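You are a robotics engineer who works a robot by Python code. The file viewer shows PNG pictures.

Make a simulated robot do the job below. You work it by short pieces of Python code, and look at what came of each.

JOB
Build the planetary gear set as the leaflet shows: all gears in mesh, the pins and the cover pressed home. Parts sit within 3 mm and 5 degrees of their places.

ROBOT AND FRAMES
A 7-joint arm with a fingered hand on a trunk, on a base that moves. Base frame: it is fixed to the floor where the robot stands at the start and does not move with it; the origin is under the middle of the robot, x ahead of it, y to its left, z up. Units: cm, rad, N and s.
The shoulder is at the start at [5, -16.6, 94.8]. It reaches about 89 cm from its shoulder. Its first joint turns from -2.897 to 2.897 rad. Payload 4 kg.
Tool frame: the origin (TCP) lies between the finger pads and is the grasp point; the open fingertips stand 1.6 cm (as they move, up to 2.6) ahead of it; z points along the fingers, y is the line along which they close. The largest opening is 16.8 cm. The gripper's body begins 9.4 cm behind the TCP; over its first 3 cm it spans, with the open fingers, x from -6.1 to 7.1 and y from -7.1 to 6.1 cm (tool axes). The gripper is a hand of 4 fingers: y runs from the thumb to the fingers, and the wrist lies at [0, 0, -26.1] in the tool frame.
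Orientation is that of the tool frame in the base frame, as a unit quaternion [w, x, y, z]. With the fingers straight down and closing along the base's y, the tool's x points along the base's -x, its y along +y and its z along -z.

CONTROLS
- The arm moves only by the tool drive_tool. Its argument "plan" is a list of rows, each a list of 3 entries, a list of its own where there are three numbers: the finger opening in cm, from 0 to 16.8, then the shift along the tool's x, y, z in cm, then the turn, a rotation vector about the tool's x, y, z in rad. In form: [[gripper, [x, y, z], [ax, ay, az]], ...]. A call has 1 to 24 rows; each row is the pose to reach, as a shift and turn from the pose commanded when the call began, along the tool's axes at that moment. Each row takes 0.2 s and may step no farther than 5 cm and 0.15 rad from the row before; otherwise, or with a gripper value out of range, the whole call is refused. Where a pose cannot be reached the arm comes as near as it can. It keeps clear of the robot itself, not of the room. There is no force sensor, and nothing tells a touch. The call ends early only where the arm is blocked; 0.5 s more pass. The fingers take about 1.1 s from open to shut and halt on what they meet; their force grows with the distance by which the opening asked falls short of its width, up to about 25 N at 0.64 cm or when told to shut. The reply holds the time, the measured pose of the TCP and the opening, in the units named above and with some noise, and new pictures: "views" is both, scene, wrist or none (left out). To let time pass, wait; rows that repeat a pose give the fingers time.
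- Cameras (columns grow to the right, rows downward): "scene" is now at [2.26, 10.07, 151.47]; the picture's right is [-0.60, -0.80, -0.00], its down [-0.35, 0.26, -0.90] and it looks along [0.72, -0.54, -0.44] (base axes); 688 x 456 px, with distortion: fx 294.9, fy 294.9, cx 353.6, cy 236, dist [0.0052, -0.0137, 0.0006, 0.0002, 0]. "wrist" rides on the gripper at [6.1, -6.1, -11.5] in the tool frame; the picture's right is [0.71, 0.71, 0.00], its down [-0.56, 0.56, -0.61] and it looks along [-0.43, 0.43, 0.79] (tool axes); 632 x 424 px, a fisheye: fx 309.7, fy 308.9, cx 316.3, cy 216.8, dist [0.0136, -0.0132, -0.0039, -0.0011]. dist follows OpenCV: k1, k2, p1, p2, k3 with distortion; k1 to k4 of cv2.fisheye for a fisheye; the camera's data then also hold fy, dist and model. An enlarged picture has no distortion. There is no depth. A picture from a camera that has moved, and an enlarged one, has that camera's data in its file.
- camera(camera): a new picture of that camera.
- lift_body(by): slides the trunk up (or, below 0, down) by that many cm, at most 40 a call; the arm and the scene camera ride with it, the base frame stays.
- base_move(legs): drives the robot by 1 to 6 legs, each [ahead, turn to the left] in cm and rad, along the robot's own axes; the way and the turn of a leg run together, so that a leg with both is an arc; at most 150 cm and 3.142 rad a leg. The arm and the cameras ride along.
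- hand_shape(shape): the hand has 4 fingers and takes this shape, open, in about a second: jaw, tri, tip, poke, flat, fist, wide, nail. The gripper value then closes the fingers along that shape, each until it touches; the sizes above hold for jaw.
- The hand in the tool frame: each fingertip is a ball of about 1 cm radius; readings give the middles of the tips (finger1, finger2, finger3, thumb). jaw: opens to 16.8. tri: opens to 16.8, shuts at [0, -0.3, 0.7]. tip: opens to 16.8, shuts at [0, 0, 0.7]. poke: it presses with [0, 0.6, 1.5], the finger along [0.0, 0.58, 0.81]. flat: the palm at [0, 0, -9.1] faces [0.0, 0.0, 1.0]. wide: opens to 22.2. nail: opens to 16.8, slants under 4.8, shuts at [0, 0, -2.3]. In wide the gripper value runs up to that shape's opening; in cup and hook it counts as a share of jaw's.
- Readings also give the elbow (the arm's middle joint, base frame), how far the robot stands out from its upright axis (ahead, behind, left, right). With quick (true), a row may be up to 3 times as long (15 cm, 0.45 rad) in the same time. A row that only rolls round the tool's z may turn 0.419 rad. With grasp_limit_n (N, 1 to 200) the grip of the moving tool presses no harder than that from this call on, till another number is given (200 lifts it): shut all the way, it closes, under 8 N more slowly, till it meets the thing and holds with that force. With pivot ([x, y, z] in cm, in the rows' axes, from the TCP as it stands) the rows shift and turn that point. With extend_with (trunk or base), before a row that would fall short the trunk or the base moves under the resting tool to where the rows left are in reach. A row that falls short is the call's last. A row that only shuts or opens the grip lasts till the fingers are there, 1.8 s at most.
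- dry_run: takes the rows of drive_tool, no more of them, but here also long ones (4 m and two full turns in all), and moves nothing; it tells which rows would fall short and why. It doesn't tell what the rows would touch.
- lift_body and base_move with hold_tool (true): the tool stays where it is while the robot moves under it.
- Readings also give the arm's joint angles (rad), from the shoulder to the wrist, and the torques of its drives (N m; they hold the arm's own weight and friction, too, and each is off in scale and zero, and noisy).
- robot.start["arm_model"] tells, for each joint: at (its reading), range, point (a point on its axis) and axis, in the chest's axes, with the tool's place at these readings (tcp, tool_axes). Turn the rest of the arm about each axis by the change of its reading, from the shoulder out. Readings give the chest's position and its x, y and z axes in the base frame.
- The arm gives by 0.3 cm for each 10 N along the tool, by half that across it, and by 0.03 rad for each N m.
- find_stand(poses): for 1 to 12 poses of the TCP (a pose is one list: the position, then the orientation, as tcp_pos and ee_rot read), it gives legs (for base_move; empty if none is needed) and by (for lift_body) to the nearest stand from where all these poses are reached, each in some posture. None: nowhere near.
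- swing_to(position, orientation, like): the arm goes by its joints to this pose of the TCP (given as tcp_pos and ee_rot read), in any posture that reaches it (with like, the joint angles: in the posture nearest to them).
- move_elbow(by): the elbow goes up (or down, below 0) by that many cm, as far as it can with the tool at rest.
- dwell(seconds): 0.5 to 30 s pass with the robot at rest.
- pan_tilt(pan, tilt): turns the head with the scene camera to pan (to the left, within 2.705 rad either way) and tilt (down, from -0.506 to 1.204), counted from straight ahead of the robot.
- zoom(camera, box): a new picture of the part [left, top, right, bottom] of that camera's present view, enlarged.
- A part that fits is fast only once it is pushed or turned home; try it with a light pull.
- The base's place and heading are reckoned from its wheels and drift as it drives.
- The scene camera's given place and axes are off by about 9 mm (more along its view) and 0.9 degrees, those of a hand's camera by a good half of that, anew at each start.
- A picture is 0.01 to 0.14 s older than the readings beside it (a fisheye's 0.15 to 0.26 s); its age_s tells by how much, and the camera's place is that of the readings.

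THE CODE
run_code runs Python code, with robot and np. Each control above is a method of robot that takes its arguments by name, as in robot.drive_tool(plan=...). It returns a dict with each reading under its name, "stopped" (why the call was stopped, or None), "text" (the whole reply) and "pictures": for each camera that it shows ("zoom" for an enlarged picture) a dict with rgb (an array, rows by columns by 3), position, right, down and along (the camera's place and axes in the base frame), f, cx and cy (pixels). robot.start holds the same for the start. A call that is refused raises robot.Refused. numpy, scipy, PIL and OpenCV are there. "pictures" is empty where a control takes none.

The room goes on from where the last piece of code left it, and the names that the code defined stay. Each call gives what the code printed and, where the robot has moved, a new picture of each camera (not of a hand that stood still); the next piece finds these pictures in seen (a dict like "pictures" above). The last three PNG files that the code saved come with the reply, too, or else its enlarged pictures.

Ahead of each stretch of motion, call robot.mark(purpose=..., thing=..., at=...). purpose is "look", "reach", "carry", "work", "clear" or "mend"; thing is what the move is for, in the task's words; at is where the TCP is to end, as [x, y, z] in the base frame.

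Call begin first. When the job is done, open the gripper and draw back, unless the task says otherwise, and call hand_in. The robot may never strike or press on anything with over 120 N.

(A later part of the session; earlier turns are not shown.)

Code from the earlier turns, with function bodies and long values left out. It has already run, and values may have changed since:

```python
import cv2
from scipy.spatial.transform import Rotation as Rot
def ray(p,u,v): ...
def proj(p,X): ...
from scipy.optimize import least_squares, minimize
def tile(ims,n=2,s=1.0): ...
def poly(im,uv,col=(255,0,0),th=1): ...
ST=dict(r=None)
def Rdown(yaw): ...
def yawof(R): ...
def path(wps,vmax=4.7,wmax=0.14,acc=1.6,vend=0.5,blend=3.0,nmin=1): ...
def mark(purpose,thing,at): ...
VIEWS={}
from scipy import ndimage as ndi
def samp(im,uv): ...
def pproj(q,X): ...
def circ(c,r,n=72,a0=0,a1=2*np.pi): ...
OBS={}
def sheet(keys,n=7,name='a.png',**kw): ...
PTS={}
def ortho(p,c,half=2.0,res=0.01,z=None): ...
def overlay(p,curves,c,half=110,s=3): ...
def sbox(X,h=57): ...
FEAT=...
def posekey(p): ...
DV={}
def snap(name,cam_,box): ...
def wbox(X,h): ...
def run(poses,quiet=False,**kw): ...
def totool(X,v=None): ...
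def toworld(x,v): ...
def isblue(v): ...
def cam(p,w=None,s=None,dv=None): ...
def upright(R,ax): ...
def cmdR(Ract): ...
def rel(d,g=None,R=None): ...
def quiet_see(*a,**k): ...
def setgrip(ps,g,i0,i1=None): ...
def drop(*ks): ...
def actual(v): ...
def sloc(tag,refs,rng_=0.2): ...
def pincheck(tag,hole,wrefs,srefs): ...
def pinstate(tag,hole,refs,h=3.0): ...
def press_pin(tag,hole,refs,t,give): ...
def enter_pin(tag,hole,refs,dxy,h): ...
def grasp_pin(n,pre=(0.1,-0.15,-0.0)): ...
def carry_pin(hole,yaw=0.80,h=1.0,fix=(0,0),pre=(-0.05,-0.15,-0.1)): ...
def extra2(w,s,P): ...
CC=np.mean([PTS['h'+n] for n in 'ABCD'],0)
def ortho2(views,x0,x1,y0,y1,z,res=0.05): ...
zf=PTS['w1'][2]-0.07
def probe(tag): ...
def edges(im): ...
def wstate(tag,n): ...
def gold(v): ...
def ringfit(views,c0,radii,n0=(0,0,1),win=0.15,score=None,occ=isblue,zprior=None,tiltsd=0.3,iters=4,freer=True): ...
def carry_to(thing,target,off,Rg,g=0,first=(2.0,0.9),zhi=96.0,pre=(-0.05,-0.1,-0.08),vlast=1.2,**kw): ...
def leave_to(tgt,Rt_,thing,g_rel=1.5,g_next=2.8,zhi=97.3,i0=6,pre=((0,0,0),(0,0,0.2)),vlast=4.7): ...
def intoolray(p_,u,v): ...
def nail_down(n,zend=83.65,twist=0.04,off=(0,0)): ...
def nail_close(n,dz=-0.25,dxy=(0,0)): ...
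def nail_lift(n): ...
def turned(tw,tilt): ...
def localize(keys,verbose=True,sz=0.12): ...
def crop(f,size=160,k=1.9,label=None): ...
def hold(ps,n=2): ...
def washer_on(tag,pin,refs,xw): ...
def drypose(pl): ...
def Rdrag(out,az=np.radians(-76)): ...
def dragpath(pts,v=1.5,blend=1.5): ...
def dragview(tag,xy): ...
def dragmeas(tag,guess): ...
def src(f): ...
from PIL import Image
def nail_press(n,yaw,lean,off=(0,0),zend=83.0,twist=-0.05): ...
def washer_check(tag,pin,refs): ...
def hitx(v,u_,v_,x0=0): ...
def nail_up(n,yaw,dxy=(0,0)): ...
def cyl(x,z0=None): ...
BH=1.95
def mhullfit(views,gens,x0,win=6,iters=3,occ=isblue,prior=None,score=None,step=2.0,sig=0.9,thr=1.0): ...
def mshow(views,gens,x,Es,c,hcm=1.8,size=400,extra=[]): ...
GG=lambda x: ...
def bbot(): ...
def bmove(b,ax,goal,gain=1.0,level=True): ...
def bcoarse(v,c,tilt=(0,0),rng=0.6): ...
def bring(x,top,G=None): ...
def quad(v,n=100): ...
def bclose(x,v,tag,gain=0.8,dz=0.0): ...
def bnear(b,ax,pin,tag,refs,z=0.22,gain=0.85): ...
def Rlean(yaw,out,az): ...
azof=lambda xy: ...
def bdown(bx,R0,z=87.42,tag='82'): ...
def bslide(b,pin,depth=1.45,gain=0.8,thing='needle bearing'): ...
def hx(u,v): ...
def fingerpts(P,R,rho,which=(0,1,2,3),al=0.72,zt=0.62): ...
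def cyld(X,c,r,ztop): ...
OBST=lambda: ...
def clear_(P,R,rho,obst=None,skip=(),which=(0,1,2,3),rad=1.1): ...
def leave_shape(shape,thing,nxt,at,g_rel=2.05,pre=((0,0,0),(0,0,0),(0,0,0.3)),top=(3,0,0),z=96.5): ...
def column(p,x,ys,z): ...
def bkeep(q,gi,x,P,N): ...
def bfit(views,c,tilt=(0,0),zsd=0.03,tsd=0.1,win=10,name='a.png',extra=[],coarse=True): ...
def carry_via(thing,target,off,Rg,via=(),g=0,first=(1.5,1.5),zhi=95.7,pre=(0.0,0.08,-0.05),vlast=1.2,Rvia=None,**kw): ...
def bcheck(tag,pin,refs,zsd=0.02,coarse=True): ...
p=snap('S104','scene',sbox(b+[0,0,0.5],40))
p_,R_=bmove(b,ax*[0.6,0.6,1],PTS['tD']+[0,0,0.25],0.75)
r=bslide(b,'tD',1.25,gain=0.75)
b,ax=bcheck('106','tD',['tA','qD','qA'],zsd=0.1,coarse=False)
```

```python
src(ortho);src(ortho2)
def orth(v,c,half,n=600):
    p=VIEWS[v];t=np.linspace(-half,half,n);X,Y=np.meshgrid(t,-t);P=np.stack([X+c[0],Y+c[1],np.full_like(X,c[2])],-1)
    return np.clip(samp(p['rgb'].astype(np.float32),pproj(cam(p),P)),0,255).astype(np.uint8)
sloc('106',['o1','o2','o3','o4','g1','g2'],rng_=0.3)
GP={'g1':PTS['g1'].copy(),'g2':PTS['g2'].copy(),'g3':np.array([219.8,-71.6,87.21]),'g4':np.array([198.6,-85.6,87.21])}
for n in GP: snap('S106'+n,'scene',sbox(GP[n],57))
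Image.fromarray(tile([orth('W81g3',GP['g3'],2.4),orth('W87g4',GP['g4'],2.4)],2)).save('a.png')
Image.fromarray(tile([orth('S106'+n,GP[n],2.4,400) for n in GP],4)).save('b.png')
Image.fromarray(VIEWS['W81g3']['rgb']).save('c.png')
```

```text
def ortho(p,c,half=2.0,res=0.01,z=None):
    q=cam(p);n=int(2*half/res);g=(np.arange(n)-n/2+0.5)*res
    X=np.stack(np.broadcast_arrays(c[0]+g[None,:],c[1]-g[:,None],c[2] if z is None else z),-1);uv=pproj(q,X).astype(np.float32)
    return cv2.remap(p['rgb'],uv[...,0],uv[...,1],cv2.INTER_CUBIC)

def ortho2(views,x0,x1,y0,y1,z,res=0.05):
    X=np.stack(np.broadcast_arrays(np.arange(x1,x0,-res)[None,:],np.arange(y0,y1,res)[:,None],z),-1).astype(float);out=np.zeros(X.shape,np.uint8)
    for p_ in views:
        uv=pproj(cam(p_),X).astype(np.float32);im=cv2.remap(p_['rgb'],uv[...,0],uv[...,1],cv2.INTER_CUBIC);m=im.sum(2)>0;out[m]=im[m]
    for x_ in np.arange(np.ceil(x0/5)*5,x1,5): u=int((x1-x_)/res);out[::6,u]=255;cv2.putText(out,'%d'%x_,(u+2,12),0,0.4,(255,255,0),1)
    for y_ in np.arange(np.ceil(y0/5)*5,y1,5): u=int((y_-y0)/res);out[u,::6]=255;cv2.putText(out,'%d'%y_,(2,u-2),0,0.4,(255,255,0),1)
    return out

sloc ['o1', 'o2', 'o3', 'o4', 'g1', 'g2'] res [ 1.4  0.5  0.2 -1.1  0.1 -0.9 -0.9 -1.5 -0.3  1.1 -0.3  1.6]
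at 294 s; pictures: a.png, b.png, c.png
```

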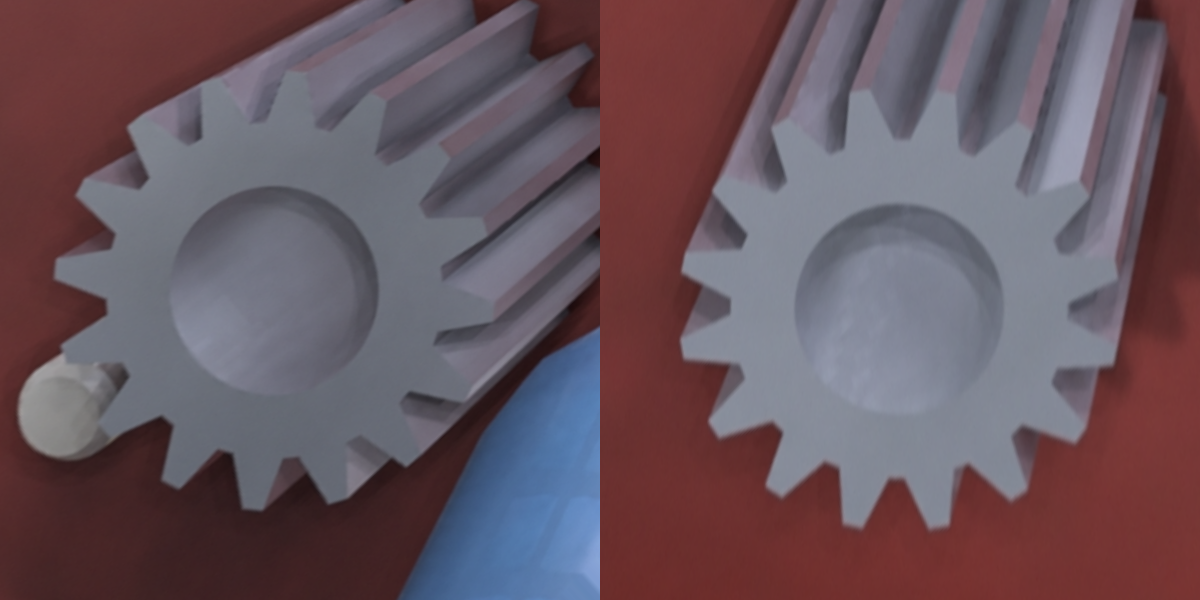

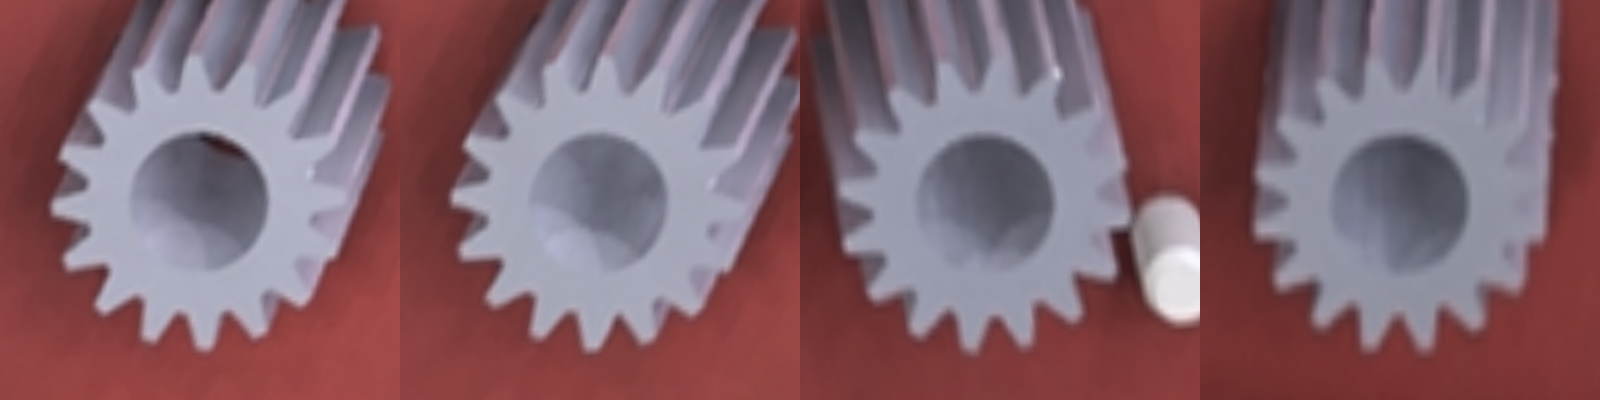

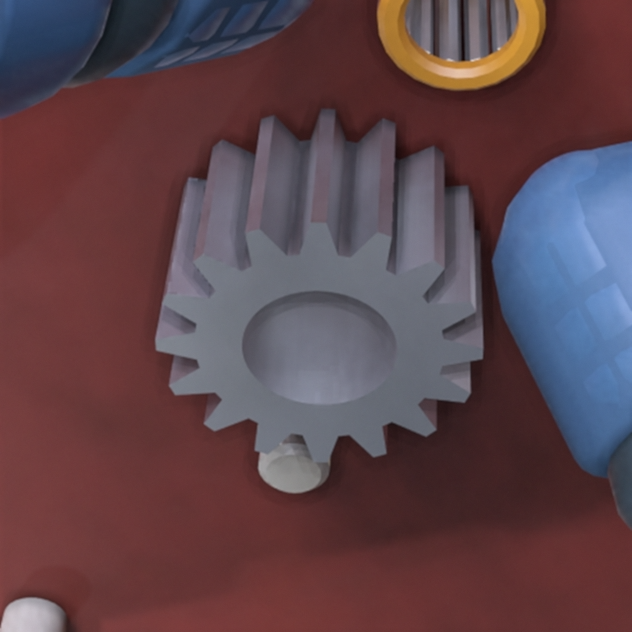

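```python
def gear_segs(N,rt,rr,wt,wr,rb=None,nb=48,ns=4):
    """points on the outline (phase 0: a tooth along +x) and their normals"""
    P=[];Nn=[];xr=np.sqrt(rr**2-wr**2/4)
    for k in range(N):
        a=2*np.pi*k/N;R=np.array([[np.cos(a),-np.sin(a)],[np.sin(a),np.cos(a)]])
        for sg in (1,-1):
            A=np.array([xr,sg*wr/2]);B=np.array([rt,sg*wt/2]);d=(B-A)/np.linalg.norm(B-A);n=np.array([-d[1],d[0]]);n*=np.sign(n[1])*sg
            for f_ in np.linspace(0.25,0.8,ns): P.append(R@(A+(B-A)*f_));Nn.append(R@n)
        P.append(R@[rt,0]);Nn.append(R@[np.sign(rt-rr),0])
        b=a+np.pi/N;P.append(rr*np.array([np.cos(b),np.sin(b)]));Nn.append(np.sign(rt-rr)*np.array([np.cos(b),np.sin(b)]))
    if rb:
        for b in np.linspace(0,2*np.pi,nb,endpoint=False): P.append(rb*np.array([np.cos(b),np.sin(b)]));Nn.append(-np.array([np.cos(b),np.sin(b)]))
    P=np.array(P);Nn=np.array(Nn);return np.c_[P,0*P[:,0]],np.c_[Nn,0*P[:,0]]
def gear_poly(N,rt,rr,wt,wr,rb=None):
    xr=np.sqrt(rr**2-wr**2/4);T=np.array([[xr,-wr/2],[rt,-wt/2],[rt,wt/2],[xr,wr/2]]);P=[]
    for k in range(N):
        a=2*np.pi*k/N;P.append(T@np.array([[np.cos(a),np.sin(a)],[-np.sin(a),np.cos(a)]]))
    P=np.concatenate(P);P=np.r_[P,P[:1]];return np.c_[P,0*P[:,0]]
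def gR(x): return Rot.from_rotvec([x[3],x[4],0]).as_matrix()@Rot.from_rotvec([0,0,x[5]]).as_matrix()
def gedge(v,X,Nw,w,occ=isblue,sig=0.9):
    p=VIEWS[v];q=cam(p);key=('bl',sig)
    if key not in p: p[key]=cv2.GaussianBlur(p['rgb'].astype(np.float32),(0,0),sig)
    o=np.linspace(-w,w,25);uv=pproj(q,X[:,None]+o[None,:,None]*Nw[:,None]);val=samp(p[key],uv);g=np.linalg.norm(np.gradient(val,axis=1),axis=2)/(o[1]-o[0])*np.linalg.norm(X.mean(0)-q['position'])/q['f']
    H,W=p['rgb'].shape[:2];bad=((uv[...,0]<2)|(uv[...,1]<2)|(uv[...,0]>W-3)|(uv[...,1]>H-3)).any(1)
    if occ is not None: bad|=occ(val).any(1)
    g[bad]=0;return o,uv,g
def gcoarse(v,x,G,rng=0.3,dph=None,step=0.04,occ=isblue):
    p=VIEWS[v];q=cam(p);P,Nn=gear_segs(*G,ns=2,nb=32);im=cv2.GaussianBlur(p['rgb'].astype(np.float32),(0,0),max(1.0,0.015*q['f']/np.linalg.norm(x[:3]-q['position'])))
    gm=np.sqrt((cv2.Sobel(im,cv2.CV_32F,1,0)**2+cv2.Sobel(im,cv2.CV_32F,0,1)**2).sum(2));gm=np.sqrt(np.minimum(gm,np.percentile(gm,97)))
    if occ is not None: gm[ndi.binary_dilation(occ(im),iterations=4)]=np.median(gm)
    o=np.arange(-rng,rng+1e-6,step);D=np.array([[a,b,0] for a in o for b in o]);best=(-1,)
    for ph in (x[5]+np.linspace(-1,1,13)*(np.pi/G[0] if dph is None else dph)):
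        X=x[:3]+P@gR(np.r_[x[:5],ph]).T;s=samp(gm[...,None].astype(np.float32),pproj(q,X[None]+D[:,None]))[...,0].mean(1)
        if s.max()>best[0]: best=(s.max(),D[s.argmax()],ph)
    return np.r_[x[:3]+best[1],x[3:5],best[2]]
def gfit(views,x0,G,zsd=0.02,tsd=0.005,w0=0.06,shape=False,coarse=0.3,dph=None,name='a.png',mask=None,occ=isblue,extra=[],quiet=False,size=600):
    x0=np.array(x0,float);x=gcoarse(views[0],x0,G,coarse,dph,occ=occ) if coarse else x0.copy();y=np.r_[x,G[1:] if shape else []];qs=[cam(VIEWS[v]) for v in views]
    Gof=lambda y:(G[0],*y[6:]) if shape else G
    for it in range(4):
        P,Nn=gear_segs(*Gof(y));R=gR(y);X=y[:3]+P@R.T;Nw=Nn@R.T;obs_=[]
        for v,q in zip(views,qs):
            o,uv,g=gedge(v,X,Nw,w0 if it<2 else w0*0.7,occ);k=g[:,1:-1].argmax(1)+1;i=np.arange(len(X));a,b,d=g[i,k-1],g[i,k],g[i,k+1]
            off=np.clip(0.5*(a-d)/np.minimum(a-2*b+d,-1e-9),-1,1);ok=(b>1.2)&(b>=a)&(b>=d)&(k>1)&(k<23)
            if mask is not None: ok&=mask(q,X)
            E=(uv[i,k]+off[:,None]*(uv[i,k+1]-uv[i,k-1])/2)[ok];obs_.append((q,ok,np.array([ray(q,*e)[1] for e in E]).reshape(-1,3),np.sqrt(np.clip(b[ok]/5,0,1)),E))
        def f(y):
            P,Nn=gear_segs(*Gof(y)) if shape else (P0,N0);R=gR(y);n=R[:,2];out=[]
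            for q,ok,dirs,wt,E in obs_:
                o_=q['position'];H=(o_+dirs*(((y[:3]-o_)@n)/(dirs@n))[:,None]-y[:3])@R;out.append(((H-P[ok])*Nn[ok]).sum(1)*wt/max(0.008,0.6*np.linalg.norm(y[:3]-o_)/q['f']))
            return np.r_[np.concatenate(out),quad([(y[2]-x0[2])/zsd,(y[3]-x0[3])/tsd,(y[4]-x0[4])/tsd])]
        P0,N0=P,Nn;so=least_squares(f,y,loss='cauchy',f_scale=1.0,x_scale=0.02);y=so.x
    pitch=360/G[0]
    if not quiet: print('gfit',y[:3].round(3),'axis',gR(y)[:2,2].round(3),'phase %.2f'%(np.degrees(y[5])%pitch),y[6:].round(3),'mad %.2f'%np.median(abs(so.fun[:-300])),[int(o_[1].sum()) for o_ in obs_])
    if name:
        ims=[]
        for v,(q,ok,dirs,wt,E) in zip(views,obs_):
            uv0=proj(q,y[:3])[0];half=(max(G[1:3])*1.35)*q['f']/np.linalg.norm(y[:3]-q['position']);s=size/2/half;M=np.array([[s,0,s*(half-uv0[0])],[0,s,s*(half-uv0[1])]],float)
            im=cv2.warpAffine(VIEWS[v]['rgb'],M,(size,size),flags=cv2.INTER_CUBIC);poly(im,proj(q,y[:3]+gear_poly(*Gof(y))@gR(y).T)*s+M[:,2],(0,255,0))
            for cv_ in extra: poly(im,proj(q,cv_)*s+M[:,2],(0,255,255))
            for e in E: cv2.circle(im,tuple(int(round(a_)) for a_ in e*s+M[:,2]),1,(255,0,0),-1)
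            ims.append(im)
        Image.fromarray(tile(ims,len(ims))).save(name)
    return y
PG=(16,1.76,1.35,0.16,0.42,0.83)
y3=gfit(['W81g3'],[219.6,-71.5,87.21,0,0,0],PG,shape=True,zsd=0.003)
y4=gfit(['W87g4'],[198.6,-85.65,87.21,0,0,0],PG,shape=True,zsd=0.003,name='b.png')
GX={n:gfit(['S106'+n],np.r_[GP[n],0,0,0],PG,shape=True,zsd=0.003,name='c.png') for n in GP}
```

```text
gfit [219.594 -71.524  87.21 ] axis [-0.     0.001] phase 16.88 [1.765 1.348 0.164 0.4   0.836] mad 0.20 [204]
gfit [198.594 -85.672  87.21 ] axis [-0.001  0.004] phase 10.43 [1.773 1.355 0.165 0.406 0.839] mad 0.20 [204]
gfit [184.303 -56.055  87.214] axis [ 0.001 -0.001] phase 2.22 [1.772 1.368 0.173 0.411 0.83 ] mad 0.38 [193]
gfit [178.753 -60.347  87.212] axis [0.    0.001] phase 19.91 [1.773 1.381 0.169 0.404 0.832] mad 0.36 [170]
gfit [219.62  -71.652  87.21 ] axis [0.001 0.001] phase 16.64 [1.765 1.39  0.181 0.394 0.824] mad 0.32 [168]
gfit [198.604 -85.638  87.21 ] axis [-0.     0.003] phase 10.37 [1.757 1.398 0.198 0.378 0.82 ] mad 0.47 [151]
at 294 s; pictures: a.png, b.png, c.png
```

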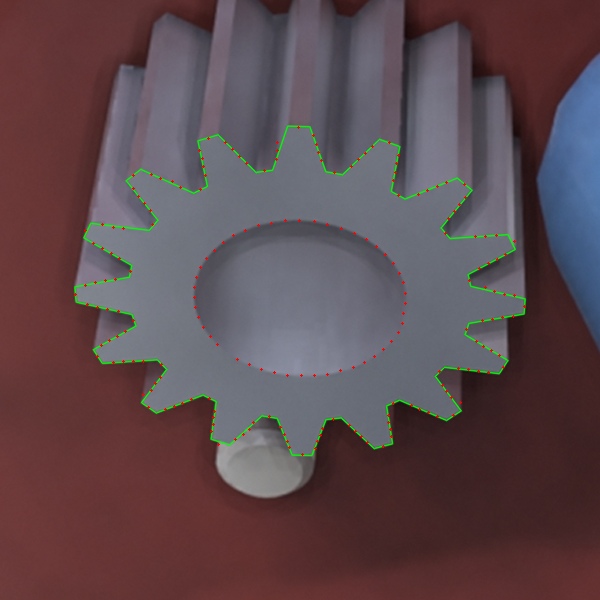

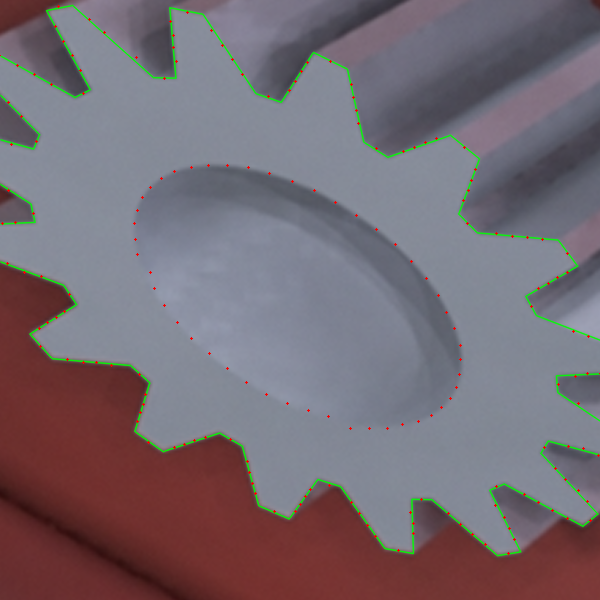

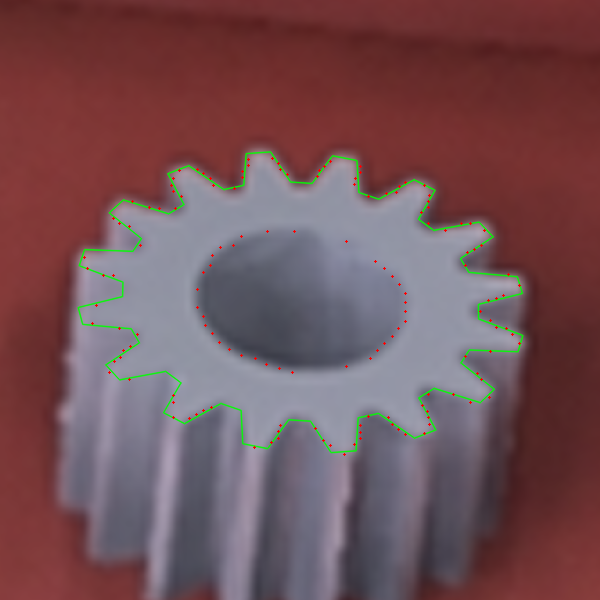

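```python
PG=(16,1.768,1.35,0.165,0.403,0.836);GH=1.95
yaw=np.radians(2.22+11.25+22.5);tgt=np.r_[GX['g1'][:2],89.9]
r=leave_to(tgt,Rdown(yaw),('needle bearing','planet gear'),g_rel=2.05,g_next=4.7,zhi=96,i0=6,pre=((0,0,0),(0,0,0),(0,0,0.3)),vlast=3);print(r['fingertips'])
v='W107';snap(v,'wrist',wbox(GX['g1'][:3],65));y=gfit([v],GX['g1'][:6],PG,zsd=0.05,coarse=0.5,dph=0.03);print(totool(y[:3],v));actual(v)
p=snap('S107','scene',sbox(np.r_[CC[:2],88],57));Image.fromarray(p['rgb']).save('c.png')
```

```text
t 299.2 tcp [184.33 -56.09  89.56] err [ 0.03 -0.03 -0.34] rot err [-0.002  0.006 -0.001] tilt [-0.006 -0.002] yaw 0.626 grip 4.73 rows 17 tq [0.16, -0.45, -7.99, -7.53, -0.01, 0.06, 0.13]
[[3.26, 0.08, 0.57], [-0.03, 3.26, 0.67], [-3.28, 0.03, 0.69], [0.04, -3.41, 0.69]]
gfit [184.336 -56.038  87.185] axis [0.001 0.002] phase 2.40 [] mad 0.23 [200]
[-0.009  0.064  2.349]
actual [184.319 -55.976  89.533] tilt [-0.006 -0.002] yaw 0.626 diff to cmd [ 0.016  0.079 -0.367]
at 299 s; pictures: scene, wrist, a.png, c.png
```

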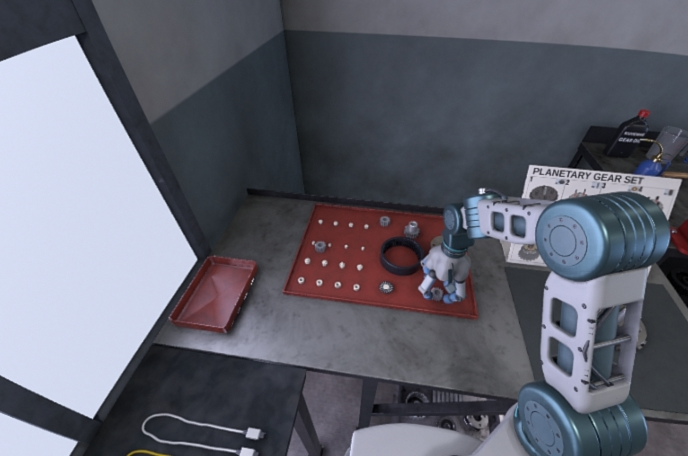

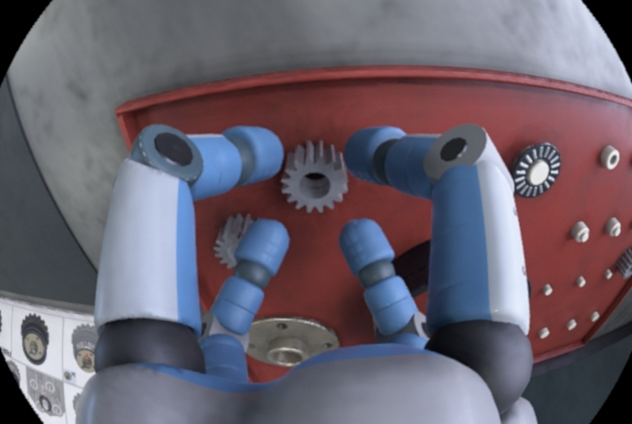

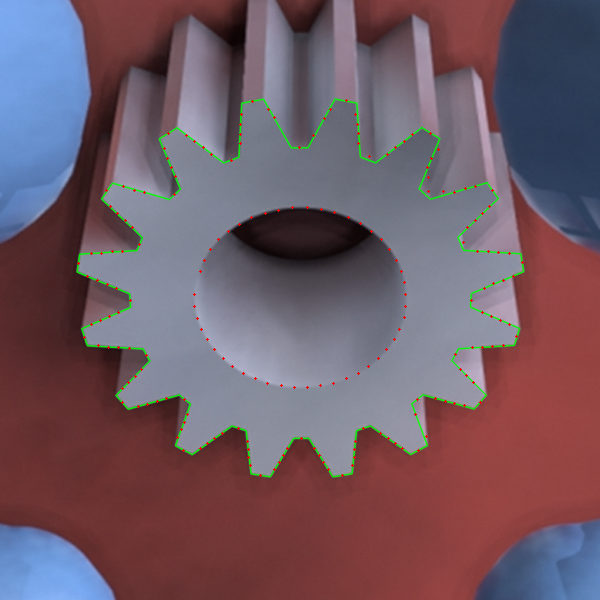

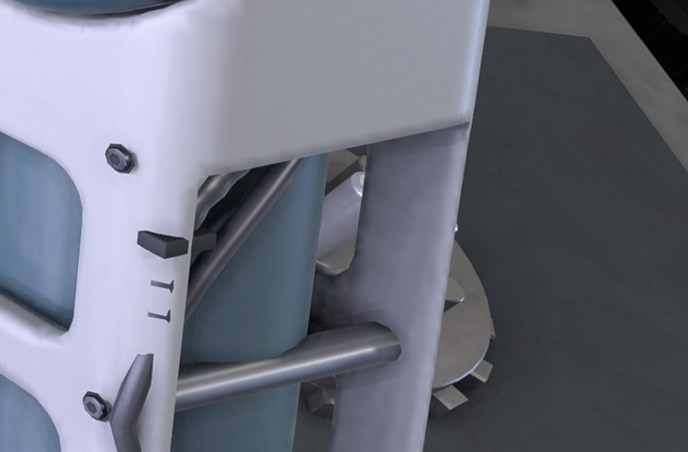

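```python
GT={}
def gstate(v,y):
    q=cam(VIEWS[v]);GT['c']=totool(y[:3],v);GT['R']=q['TR'].T@gR(y)
    print('  in tool',GT['c'].round(3),'axis',GT['R'][:,2].round(3),'gap offset from tool x %.2f deg'%((np.degrees(np.arctan2(GT['R'][1,0],GT['R'][0,0])))%22.5-11.25))
def gguess(v):
    q=cam(VIEWS[v]);R=q['TR']@GT['R'];n=R[:,2];t=np.array([-n[1],n[0]]);Rz=Rot.from_rotvec([t[0],t[1],0]).as_matrix().T@R
    return np.r_[toworld(GT['c'],v),t,np.arctan2(Rz[1,0],Rz[0,0])]
def ggrasp(y,R0,tag,plane=1.7,bias=(0,0,0.05),force=14):
    tgt=np.r_[y[:2],zf+plane]-R0@[-0.02,0.05,0.65]+bias;mark('reach','planet gear',tgt);Rt=cmdR(R0);g=ST['g']
    ps=path([(np.r_[tgt[:2],tgt[2]+1.2],Rt,None,0.9),(tgt,Rt,None,0.8)],blend=0.3)
    r=run(ps+[(tgt,Rt,g),(tgt,Rt,0),(tgt,Rt,0)],grasp_limit_n=7)
    r=run([(tgt,Rt,0)],grasp_limit_n=force);print(r['fingertips'])
    v='W'+tag;snap(v,'wrist',wbox(y[:3],65));y=gfit([v],y[:6],PG,zsd=0.1,tsd=0.03,coarse=0.35,dph=0.12);gstate(v,y);return y
y=ggrasp(y,Rdown(y[5]%np.radians(22.5)+np.radians(33.75)),'108',bias=(0,0.04,0.05))
```

```text
t 301.5 tcp [184.36 -56.08  87.64] err [ 0.04 -0.13 -0.02] rot err [-0.005  0.003  0.002] tilt [ 0.003 -0.003] yaw 0.635 grip 3.06 rows 6 tq [0.57, -0.66, -8.06, -7.09, 0.03, 0.02, 0.15]
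t 302.1 tcp [184.36 -56.08  87.65] err [ 0.04 -0.13 -0.01] rot err [-0.005  0.003  0.002] tilt [ 0.003 -0.003] yaw 0.635 grip 3.03 rows 1 tq [0.4, -0.56, -8.11, -7.25, 0.02, 0.11, 0.15]
[[2.43, 0.01, 0.55], [0.0, 2.41, 0.72], [-2.38, 0.05, 0.58], [0.01, -2.38, 0.64]]
gfit [184.339 -56.058  87.194] axis [-0.001 -0.003] phase 2.58 [] mad 0.27 [169]
  in tool [-0.021  0.012  0.477] axis [-0.001  0.006 -1.   ] gap offset from tool x 0.04 deg
at 302 s; pictures: scene, wrist, a.png
```

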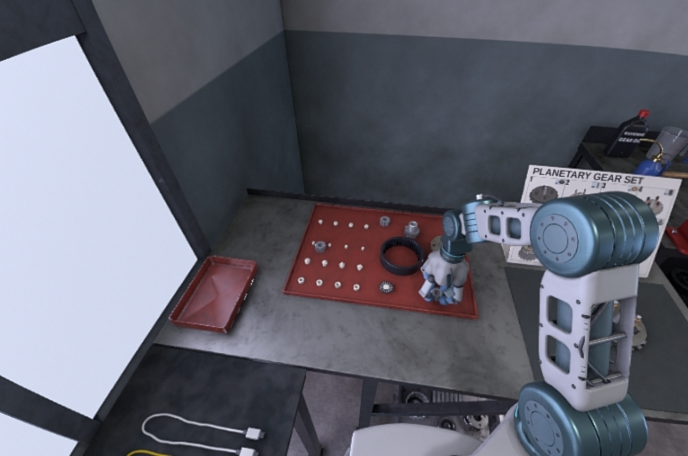

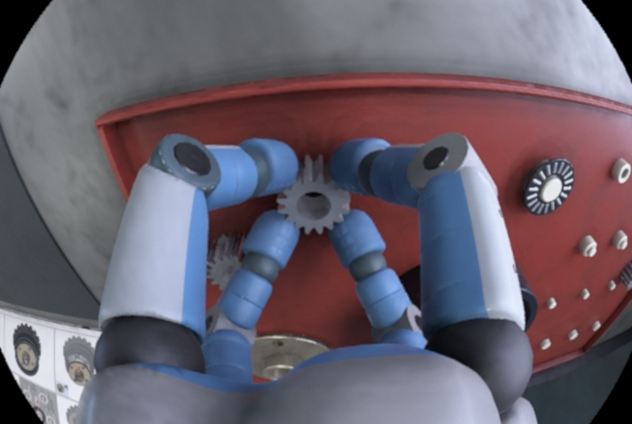

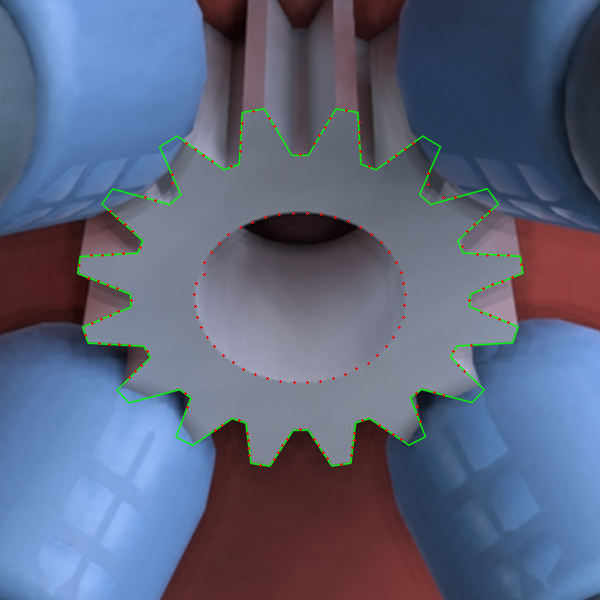

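```python
def hidden(X,held=None,rad=0.55):
    Xt=ST['R'].T@(X-ST['p']);C=np.array([6.1,-6.1,-11.5]);L=C+np.linspace(0.15,0.985,70)[:,None]*(Xt-C)
    for T in ST['tips']:
        rho=np.hypot(*T[:2]);e=np.r_[T[:2]/rho,0];al=np.interp(rho,[1.5,3.3,9.3],[0.72,0.62,0.25])
        Pp=T+5.3*(e*np.sin(al)-[0,0,np.cos(al)]);M=e*4.3+[0,0,-10.3]
        F=np.r_[np.linspace(T,Pp,20),np.linspace(Pp,M,25)]
        if np.linalg.norm(L[:,None]-F[None],axis=2).min()<1.3+rad*0.6: return True
    if held is not None:
        c,r_,h=held;m=(L[:,2]>c[2])&(L[:,2]<c[2]+h)
        if (np.linalg.norm(L[m,:2]-c[:2],axis=1)<r_+rad*0.6).any(): return True
    q=cam(dict(VIEWS['W5'],tp=ST['p'],tR=ST['R']),dv=np.zeros(6));u,v=proj(q,X)[0]
    return not(25<v<340 and np.hypot(u-316,v-217)<290)
def aloc(tag,cands,held=None,name='b.png',rng_=0.45):
    refs=[n for n in cands if not hidden(PTS[n],held,FEAT[n]['r'])];k=[]
    for n in refs:
        try: k+=quiet_see('W'+tag,[n],rng_=rng_)
        except Exception as e: pass
    good=[a for a in k if OBS[a]['mad']<0.01 and abs(OBS[a]['r']-FEAT[a[0]]['r'])<0.028]
    for a in good: OBS[a]['sg']=2
    if name and k: sheet(k,8,size=140,name=name)
    if good:
        so=localize(good,False)
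        while len(good)>2:
            e=np.abs(so.fun[:-6]).reshape(-1,2).max(1)
            if e.max()<3: break
            good.pop(int(e.argmax()));so=localize(good,False)
        print('aloc',refs,'->',[a[0] for a in good],so.x[:3].round(3),so.x[3:].round(4),'res',so.fun[:-6].round(1))
    else: print('aloc: nothing',refs)
    drop(*k)
CARR=['tA','tB','tC','tD','qA','qB','qC','qD','sh'];PH=np.radians(85.6-11.25)%np.radians(22.5)
def gbot(): return GT['c']-GT['R'][:,2]*GH
def gtarget(yaw):
    R=upright(Rdown(yaw),-GT['R'][:,2]);G_=R@GT['R'];ph=np.arctan2(G_[1,0],G_[0,0]);p=np.radians(22.5);d=(PH-ph+p/2)%p-p/2
    return Rot.from_rotvec([0,0,d]).as_matrix()@R
def gcheck(tag,pin,zsd=0.03,cands=CARR):
    aloc(tag,[c for c in cands if c!=pin],(GT['c'],1.77,GH));v='W'+tag;snap(v,'wrist',wbox(ST['p']+ST['R']@GT['c'],62));actual(v)
    y=gfit([v],gguess(v),PG,zsd=zsd,tsd=0.03,coarse=0.12,dph=0.03,extra=[circ(PTS[pin],0.38)]);gstate(v,y);ax=gR(y)[:,2];b=y[:3]-ax*GH;p=np.radians(22.5);dph=(PH-y[5]+p/2)%p-p/2
    print('  bottom rel pin',(b-PTS[pin]).round(3),'over bearing %.2f'%(b[2]-89.355),'phase error %.2f deg'%np.degrees(-dph));return b,ax,dph
Rg=gtarget(np.radians(40.6));print(yawof(Rg),np.degrees(PH))
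r=carry_via('planet gear',PTS['tB']+[0,0,0.45],gbot(),Rg,first=(2.3,1.3),zhi=95.3,pre=(0,0.08,0));print(r['fingertips'])
b,ax,dph=gcheck('109','tB')
```

```text
0.7093821463567128 6.849999999999993
t 305.9 tcp [142.04 -51.13  93.43] err [-0.03 -0.37  0.31] rot err [-0.007  0.     0.001] tilt [ 0.002 -0.012] yaw 0.710 grip 2.96 rows 17 tq [0.46, -0.72, -10.43, -8.67, 0.03, -0.02, 0.16]
[[2.43, 0.01, 0.55], [0.0, 2.41, 0.72], [-2.38, 0.05, 0.58], [0.04, -2.31, 0.54]]
aloc ['tA', 'tC', 'qA', 'qD'] -> ['tA', 'tC', 'qA', 'qD'] [ 0.02  -0.024  0.026] [0.    0.    0.001] res [-0.6  0.6  1.5 -0.3 -0.  -0.2 -0.5  0. ]
actual [142.113 -50.98   93.284] tilt [ 0.001 -0.01 ] yaw 0.710 diff to cmd [ 0.045 -0.216  0.165]
gfit [142.118 -50.998  92.805] axis [0.003 0.003] phase 6.94 [] mad 0.23 [150]
  in tool [-0.005  0.014  0.479] axis [-0.001  0.008 -1.   ] gap offset from tool x 0.00 deg
  bottom rel pin [ 0.051 -0.135  0.613] over bearing 1.50 phase error 0.09 deg
at 306 s; pictures: scene, wrist, b.png, a.png
```

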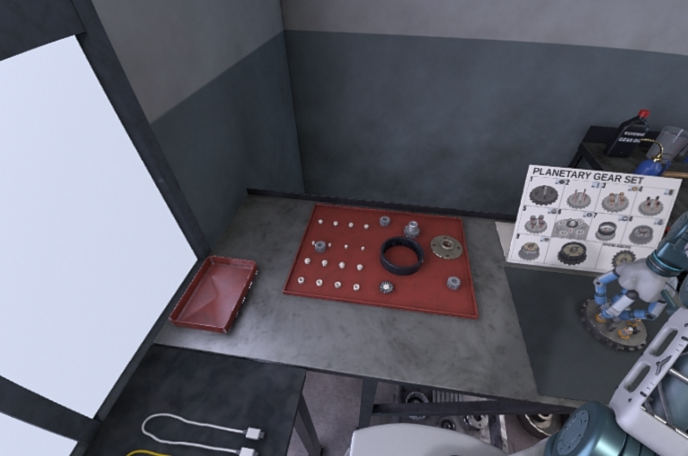

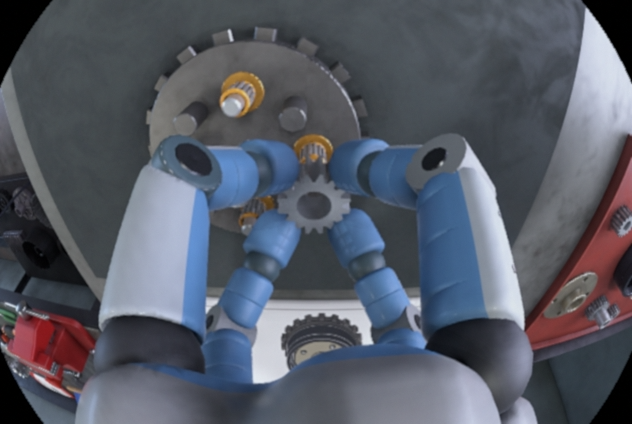

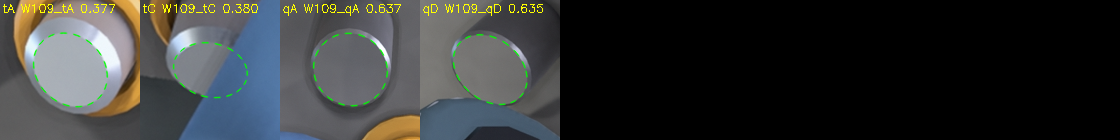

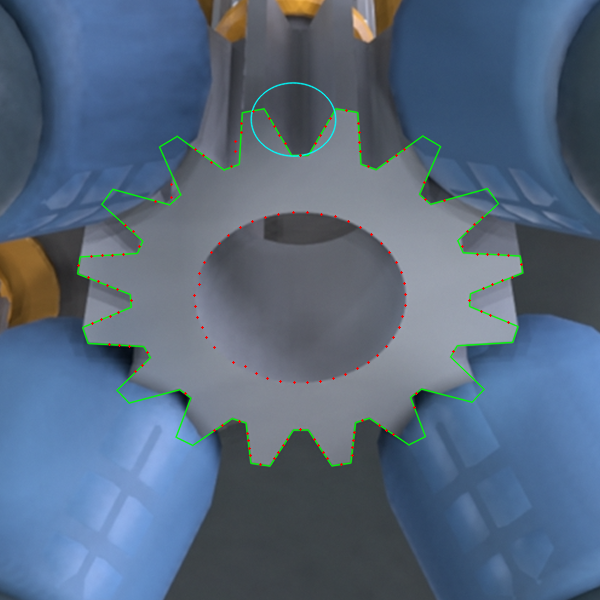

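```python
def actual(v):
    q=cam(VIEWS[v]);ST['aR']=q['TR'];ST['ap']=q['TP'];dd=q['TP']-ST['cp'];print('actual',q['TP'],'tilt',q['TR'][:2,2],'yaw %.3f'%yawof(q['TR']),'diff to cmd',dd)
    ST['diff']=dd;ST['cp']=q['TP'].copy()
ST['diff']=np.array([0.045,-0.216,0.165])
p=snap('S109','scene',sbox(np.r_[CC[:2],88],57));Image.fromarray(p['rgb']).save('c.png')
def gnear(b,ax,dph,pin,tag,z=0.22,k=0.6):
    goal=np.r_[PTS[pin][:2]+k*ST['diff'][:2],89.355+z+0.5*max(ST['diff'][2],0)]
    dR=Rot.from_rotvec([0,0,dph]).as_matrix()@Rot.from_rotvec(np.cross(ax,[0,0,1.])).as_matrix()
    p_=goal+dR@(ST['cp']-b);R_=dR@ST['cR'];mark('carry','planet gear',p_);p0=ST['cp'].copy();dz=p_[2]-p0[2]
    r=run(hold([(np.r_[p_[:2],p0[2]+dz*f_],R_,0) for f_ in (0.3,0.7,1.0)]))
    return gcheck(tag,pin)
b,ax,dph=gnear(b,ax,dph,'tB','110')
```

```text
t 307.5 tcp [142.06 -50.94  92.13] err [-0.02  0.04  0.04] rot err [-0.001  0.007  0.003] tilt [-0.001 -0.003] yaw 0.711 grip 2.96 rows 5 tq [0.5, -0.55, -10.38, -8.66, 0.05, -0.02, 0.14]
aloc ['tA', 'qA'] -> ['tA', 'qA'] [-0.041 -0.019  0.051] [0. 0. 0.] res [-0.2  0.6  0.2 -0.5]
actual [142.069 -50.906  92.084] tilt [ 0.    -0.002] yaw 0.710 diff to cmd [-0.011  0.077 -0.002]
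gfit [142.072 -50.924  91.605] axis [ 0.004 -0.005] phase 6.97 [] mad 0.23 [151]
  in tool [-0.009  0.015  0.48 ] axis [-0.002  0.008 -1.   ] gap offset from tool x -0.02 deg
  bottom rel pin [ 0.005 -0.045 -0.588] over bearing 0.30 phase error 0.12 deg
at 307 s; pictures: scene, wrist, c.png, b.png, a.png
```

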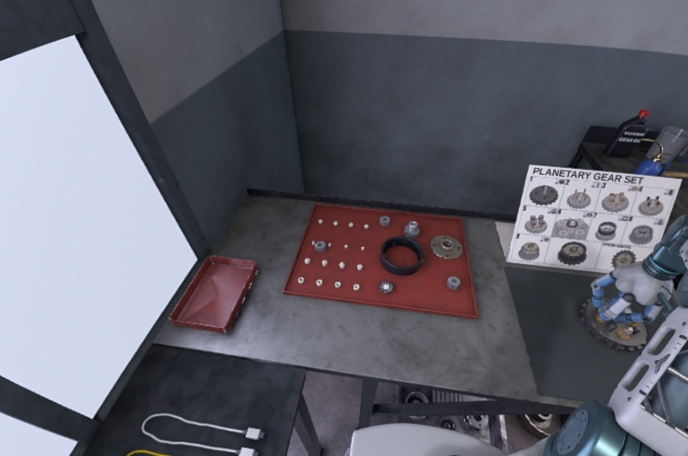

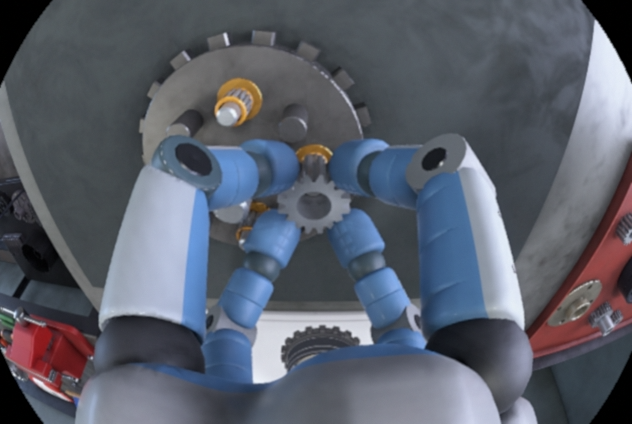

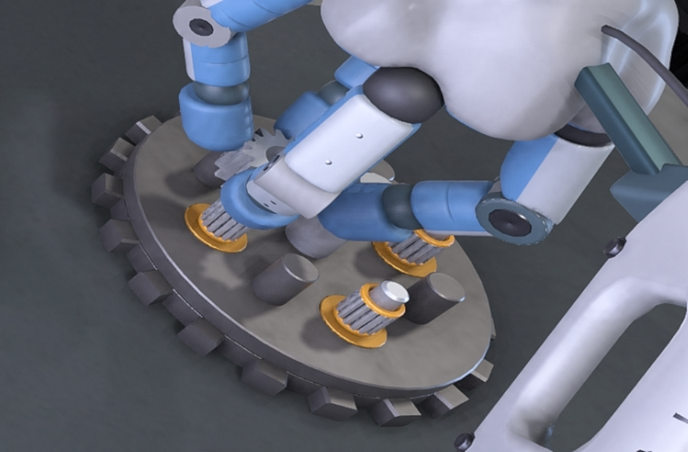

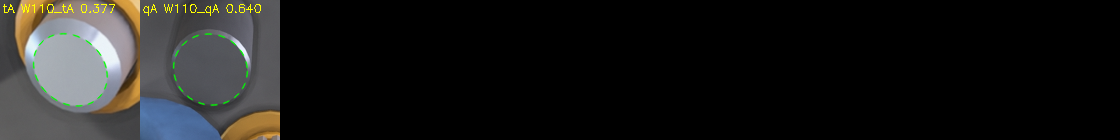

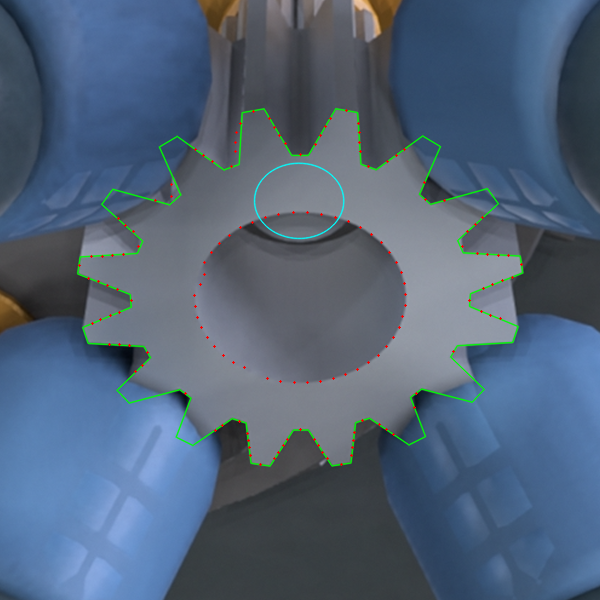

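```python
def gslide(b,pin,tag,depth=0.58,gain=0.7):
    d=np.r_[(PTS[pin]-b)[:2]*gain,89.355-depth-b[2]];mark('carry','planet gear',ST['cp']+d)
    r=run(hold([rel(d*[1,1,f_]) for f_ in (0.2,0.45,0.72,1.0)]));print(r['fingertips'])
    return gcheck(tag,pin,zsd=0.1)
b,ax,dph=gslide(b,'tB','111')
```

```text
t 309.2 tcp [141.97 -51.    91.19] err [-0.1  -0.13 -0.01] rot err [-0.001  0.007  0.003] tilt [-0.001 -0.003] yaw 0.711 grip 3.09 rows 6 tq [0.43, -0.67, -10.48, -8.71, -0.01, -0.18, 0.16]
[[2.43, 0.01, 0.55], [0.0, 2.41, 0.72], [-2.38, 0.05, 0.58], [0.04, -2.31, 0.54]]
aloc ['tA', 'qA'] -> ['tA', 'qA'] [-0.023  0.019  0.   ] [0. 0. 0.] res [-0.1  0.4  0.1 -0.4]
actual [142.019 -50.915  91.17 ] tilt [-0.001 -0.002] yaw 0.711 diff to cmd [-0.046 -0.041 -0.035]
gfit [142.025 -50.923  90.703] axis [ 0.007 -0.005] phase 7.03 [] mad 0.23 [150]
  in tool [0.001 0.01  0.467] axis [-0.001  0.009 -1.   ] gap offset from tool x -0.02 deg
  bottom rel pin [-0.048 -0.043 -1.49 ] over bearing -0.60 phase error 0.18 deg
at 309 s; pictures: scene, wrist, b.png, a.png
```

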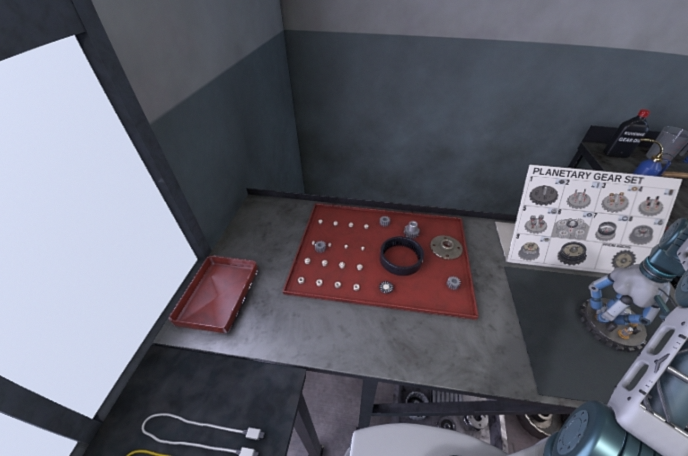

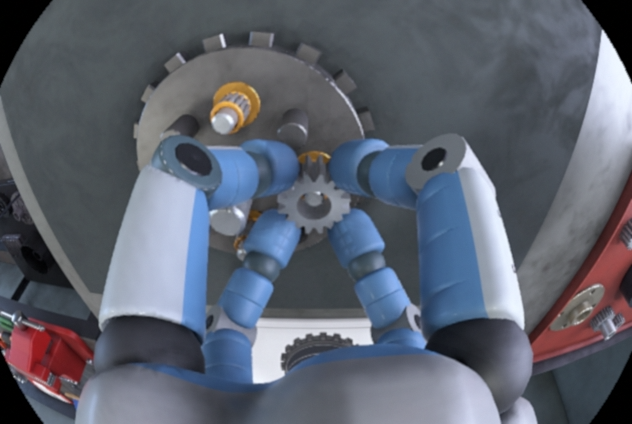

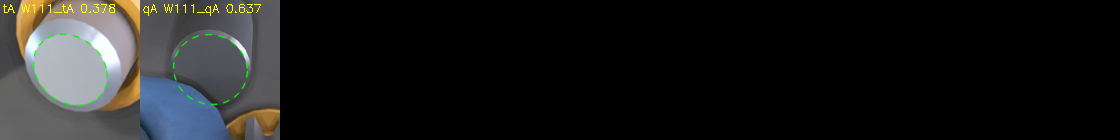

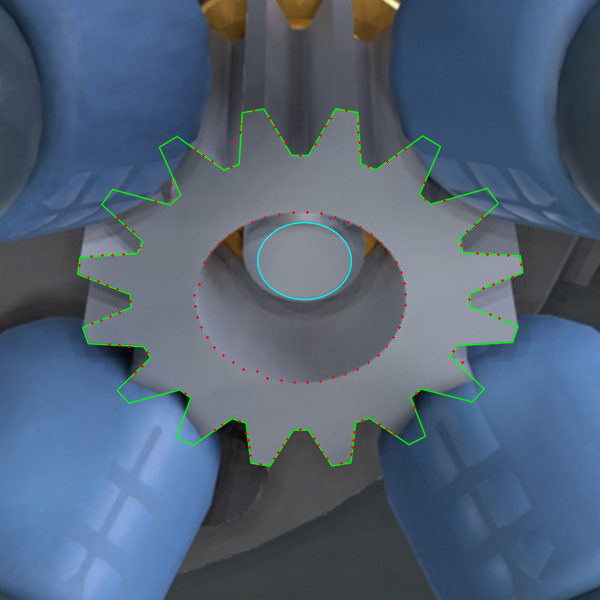

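```python
def grelease(pin,tag,g=3.95):
    mark('clear','planet gear',ST['cp']+[0,0,0.4])
    r=run([rel([0,0,0],g)]+hold([rel([0,0,0.15],g),rel([0,0,0.4],g)],1));print(r['fingertips'])
    aloc(tag,CARR,None);v='W'+tag;c=np.r_[PTS[pin][:2],89.355];snap(v,'wrist',wbox(c,62));actual(v)
    y=gfit([v],np.r_[c,0,0,PH],PG,zsd=0.3,tsd=0.03,coarse=0.15);p=np.radians(22.5);print('  top rel seat',(y[:3]-c).round(3),'phase error %.2f'%np.degrees((y[5]-PH+p/2)%p-p/2));return y
yB=grelease('tB','112')
```

```text
t 311.0 tcp [141.94 -50.95  91.69] err [-0.08 -0.03  0.12] rot err [-0.001  0.007  0.003] tilt [-0.001 -0.003] yaw 0.711 grip 4.03 rows 4 tq [0.04, -0.33, -10.2, -8.58, 0.03, 0.09, 0.15]
[[2.85, -0.03, 0.64], [0.04, 2.88, 0.71], [-2.9, 0.08, 0.78], [0.09, -2.91, 0.54]]
aloc ['tA', 'tB', 'qA'] -> ['tA', 'tB', 'qA'] [ 0.023  0.032 -0.069] [0. 0. 0.] res [ 0.2  0.8  0.2  0.2 -0.4 -1.3]
actual [141.996 -50.902  91.531] tilt [-0.001 -0.002] yaw 0.711 diff to cmd [-0.023  0.013 -0.039]
gfit [142.057 -50.851  89.454] axis [0.003 0.001] phase 6.89 [] mad 0.21 [182]
  top rel seat [-0.004  0.018  0.099] phase error 0.04
at 311 s; pictures: scene, wrist, b.png, a.png
```

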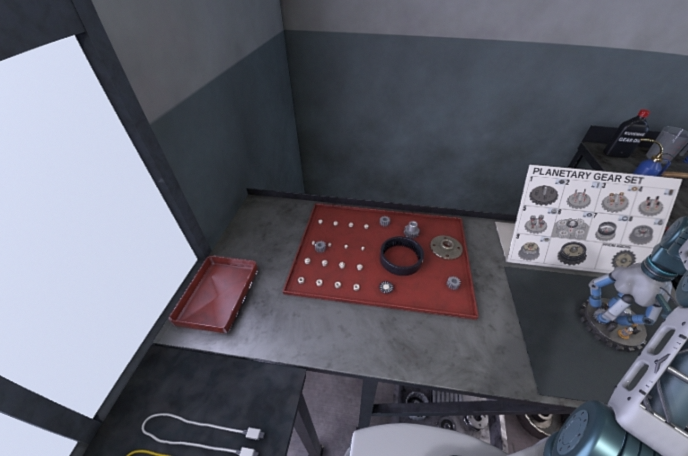

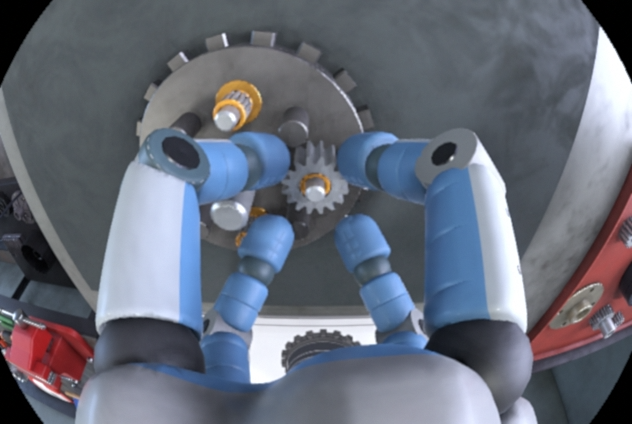

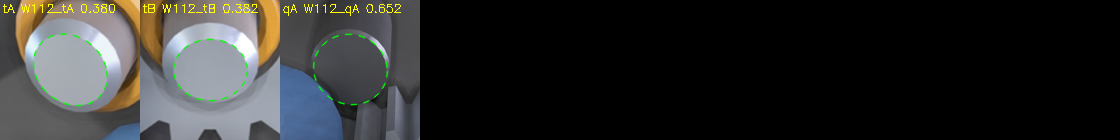

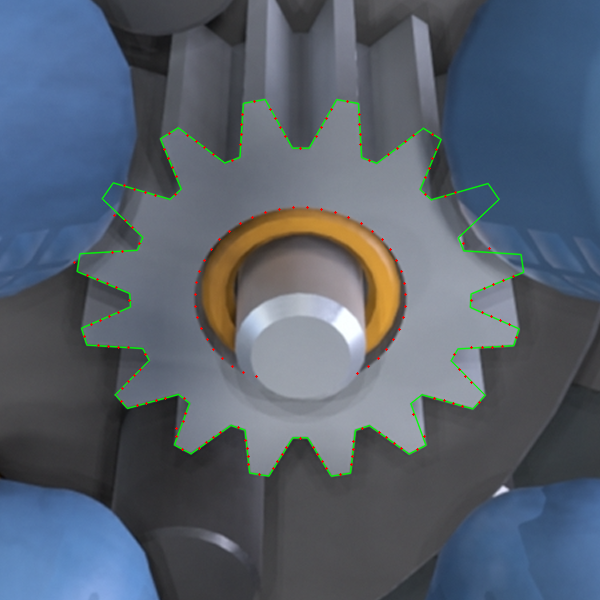

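```python
def gto(n,yaw,R0=None,tag='',zhi=95.5,via=None):
    R0=Rdown(yaw) if R0 is None else R0;tgt=np.r_[GX[n][:2]-(R0@[0,0,0.65])[:2],89.9];mark('reach','planet gear',tgt);p0=ST['cp'].copy();g=ST['g']
    w=[(np.r_[p0[:2],zhi],None,g)]+([(np.r_[via,zhi],R0,g)] if via is not None else [])+[(np.r_[tgt[:2],zhi-1.5],R0,g),(tgt+[0,0,1.2],R0,g),(tgt,R0,g,3)]
    r=run(hold(setgrip(path(w,blend=3.5),4.7,5)));print(r['fingertips'])
    v='W'+tag;snap(v,'wrist',wbox(GX[n][:3],65));y=gfit([v],GX[n][:6],PG,zsd=0.05,coarse=0.5,dph=0.03);print(totool(y[:3],v));actual(v);return y
y=gto('g2',np.radians(31.16),tag='113')
```

```text
t 313.9 tcp [178.9  -60.45  89.84] err [ 0.15 -0.1  -0.06] rot err [0.001 0.004 0.003] tilt [-0.004  0.001] yaw 0.547 grip 4.59 rows 14 tq [0.92, -0.58, -8.83, -7.36, -0.1, -0.1, 0.1]
[[3.28, 0.04, 0.59], [0.04, 3.28, 0.67], [-3.23, 0.0, 0.69], [-0.02, -3.3, 0.72]]
gfit [178.671 -60.397  87.13 ] axis [-0.  0.] phase 19.99 [] mad 0.23 [199]
[-0.181 -0.075  2.679]
actual [178.878 -60.37   89.809] tilt [-0.005  0.001] yaw 0.546 diff to cmd [ 0.126 -0.024 -0.091]
at 314 s; pictures: scene, wrist, a.png
```

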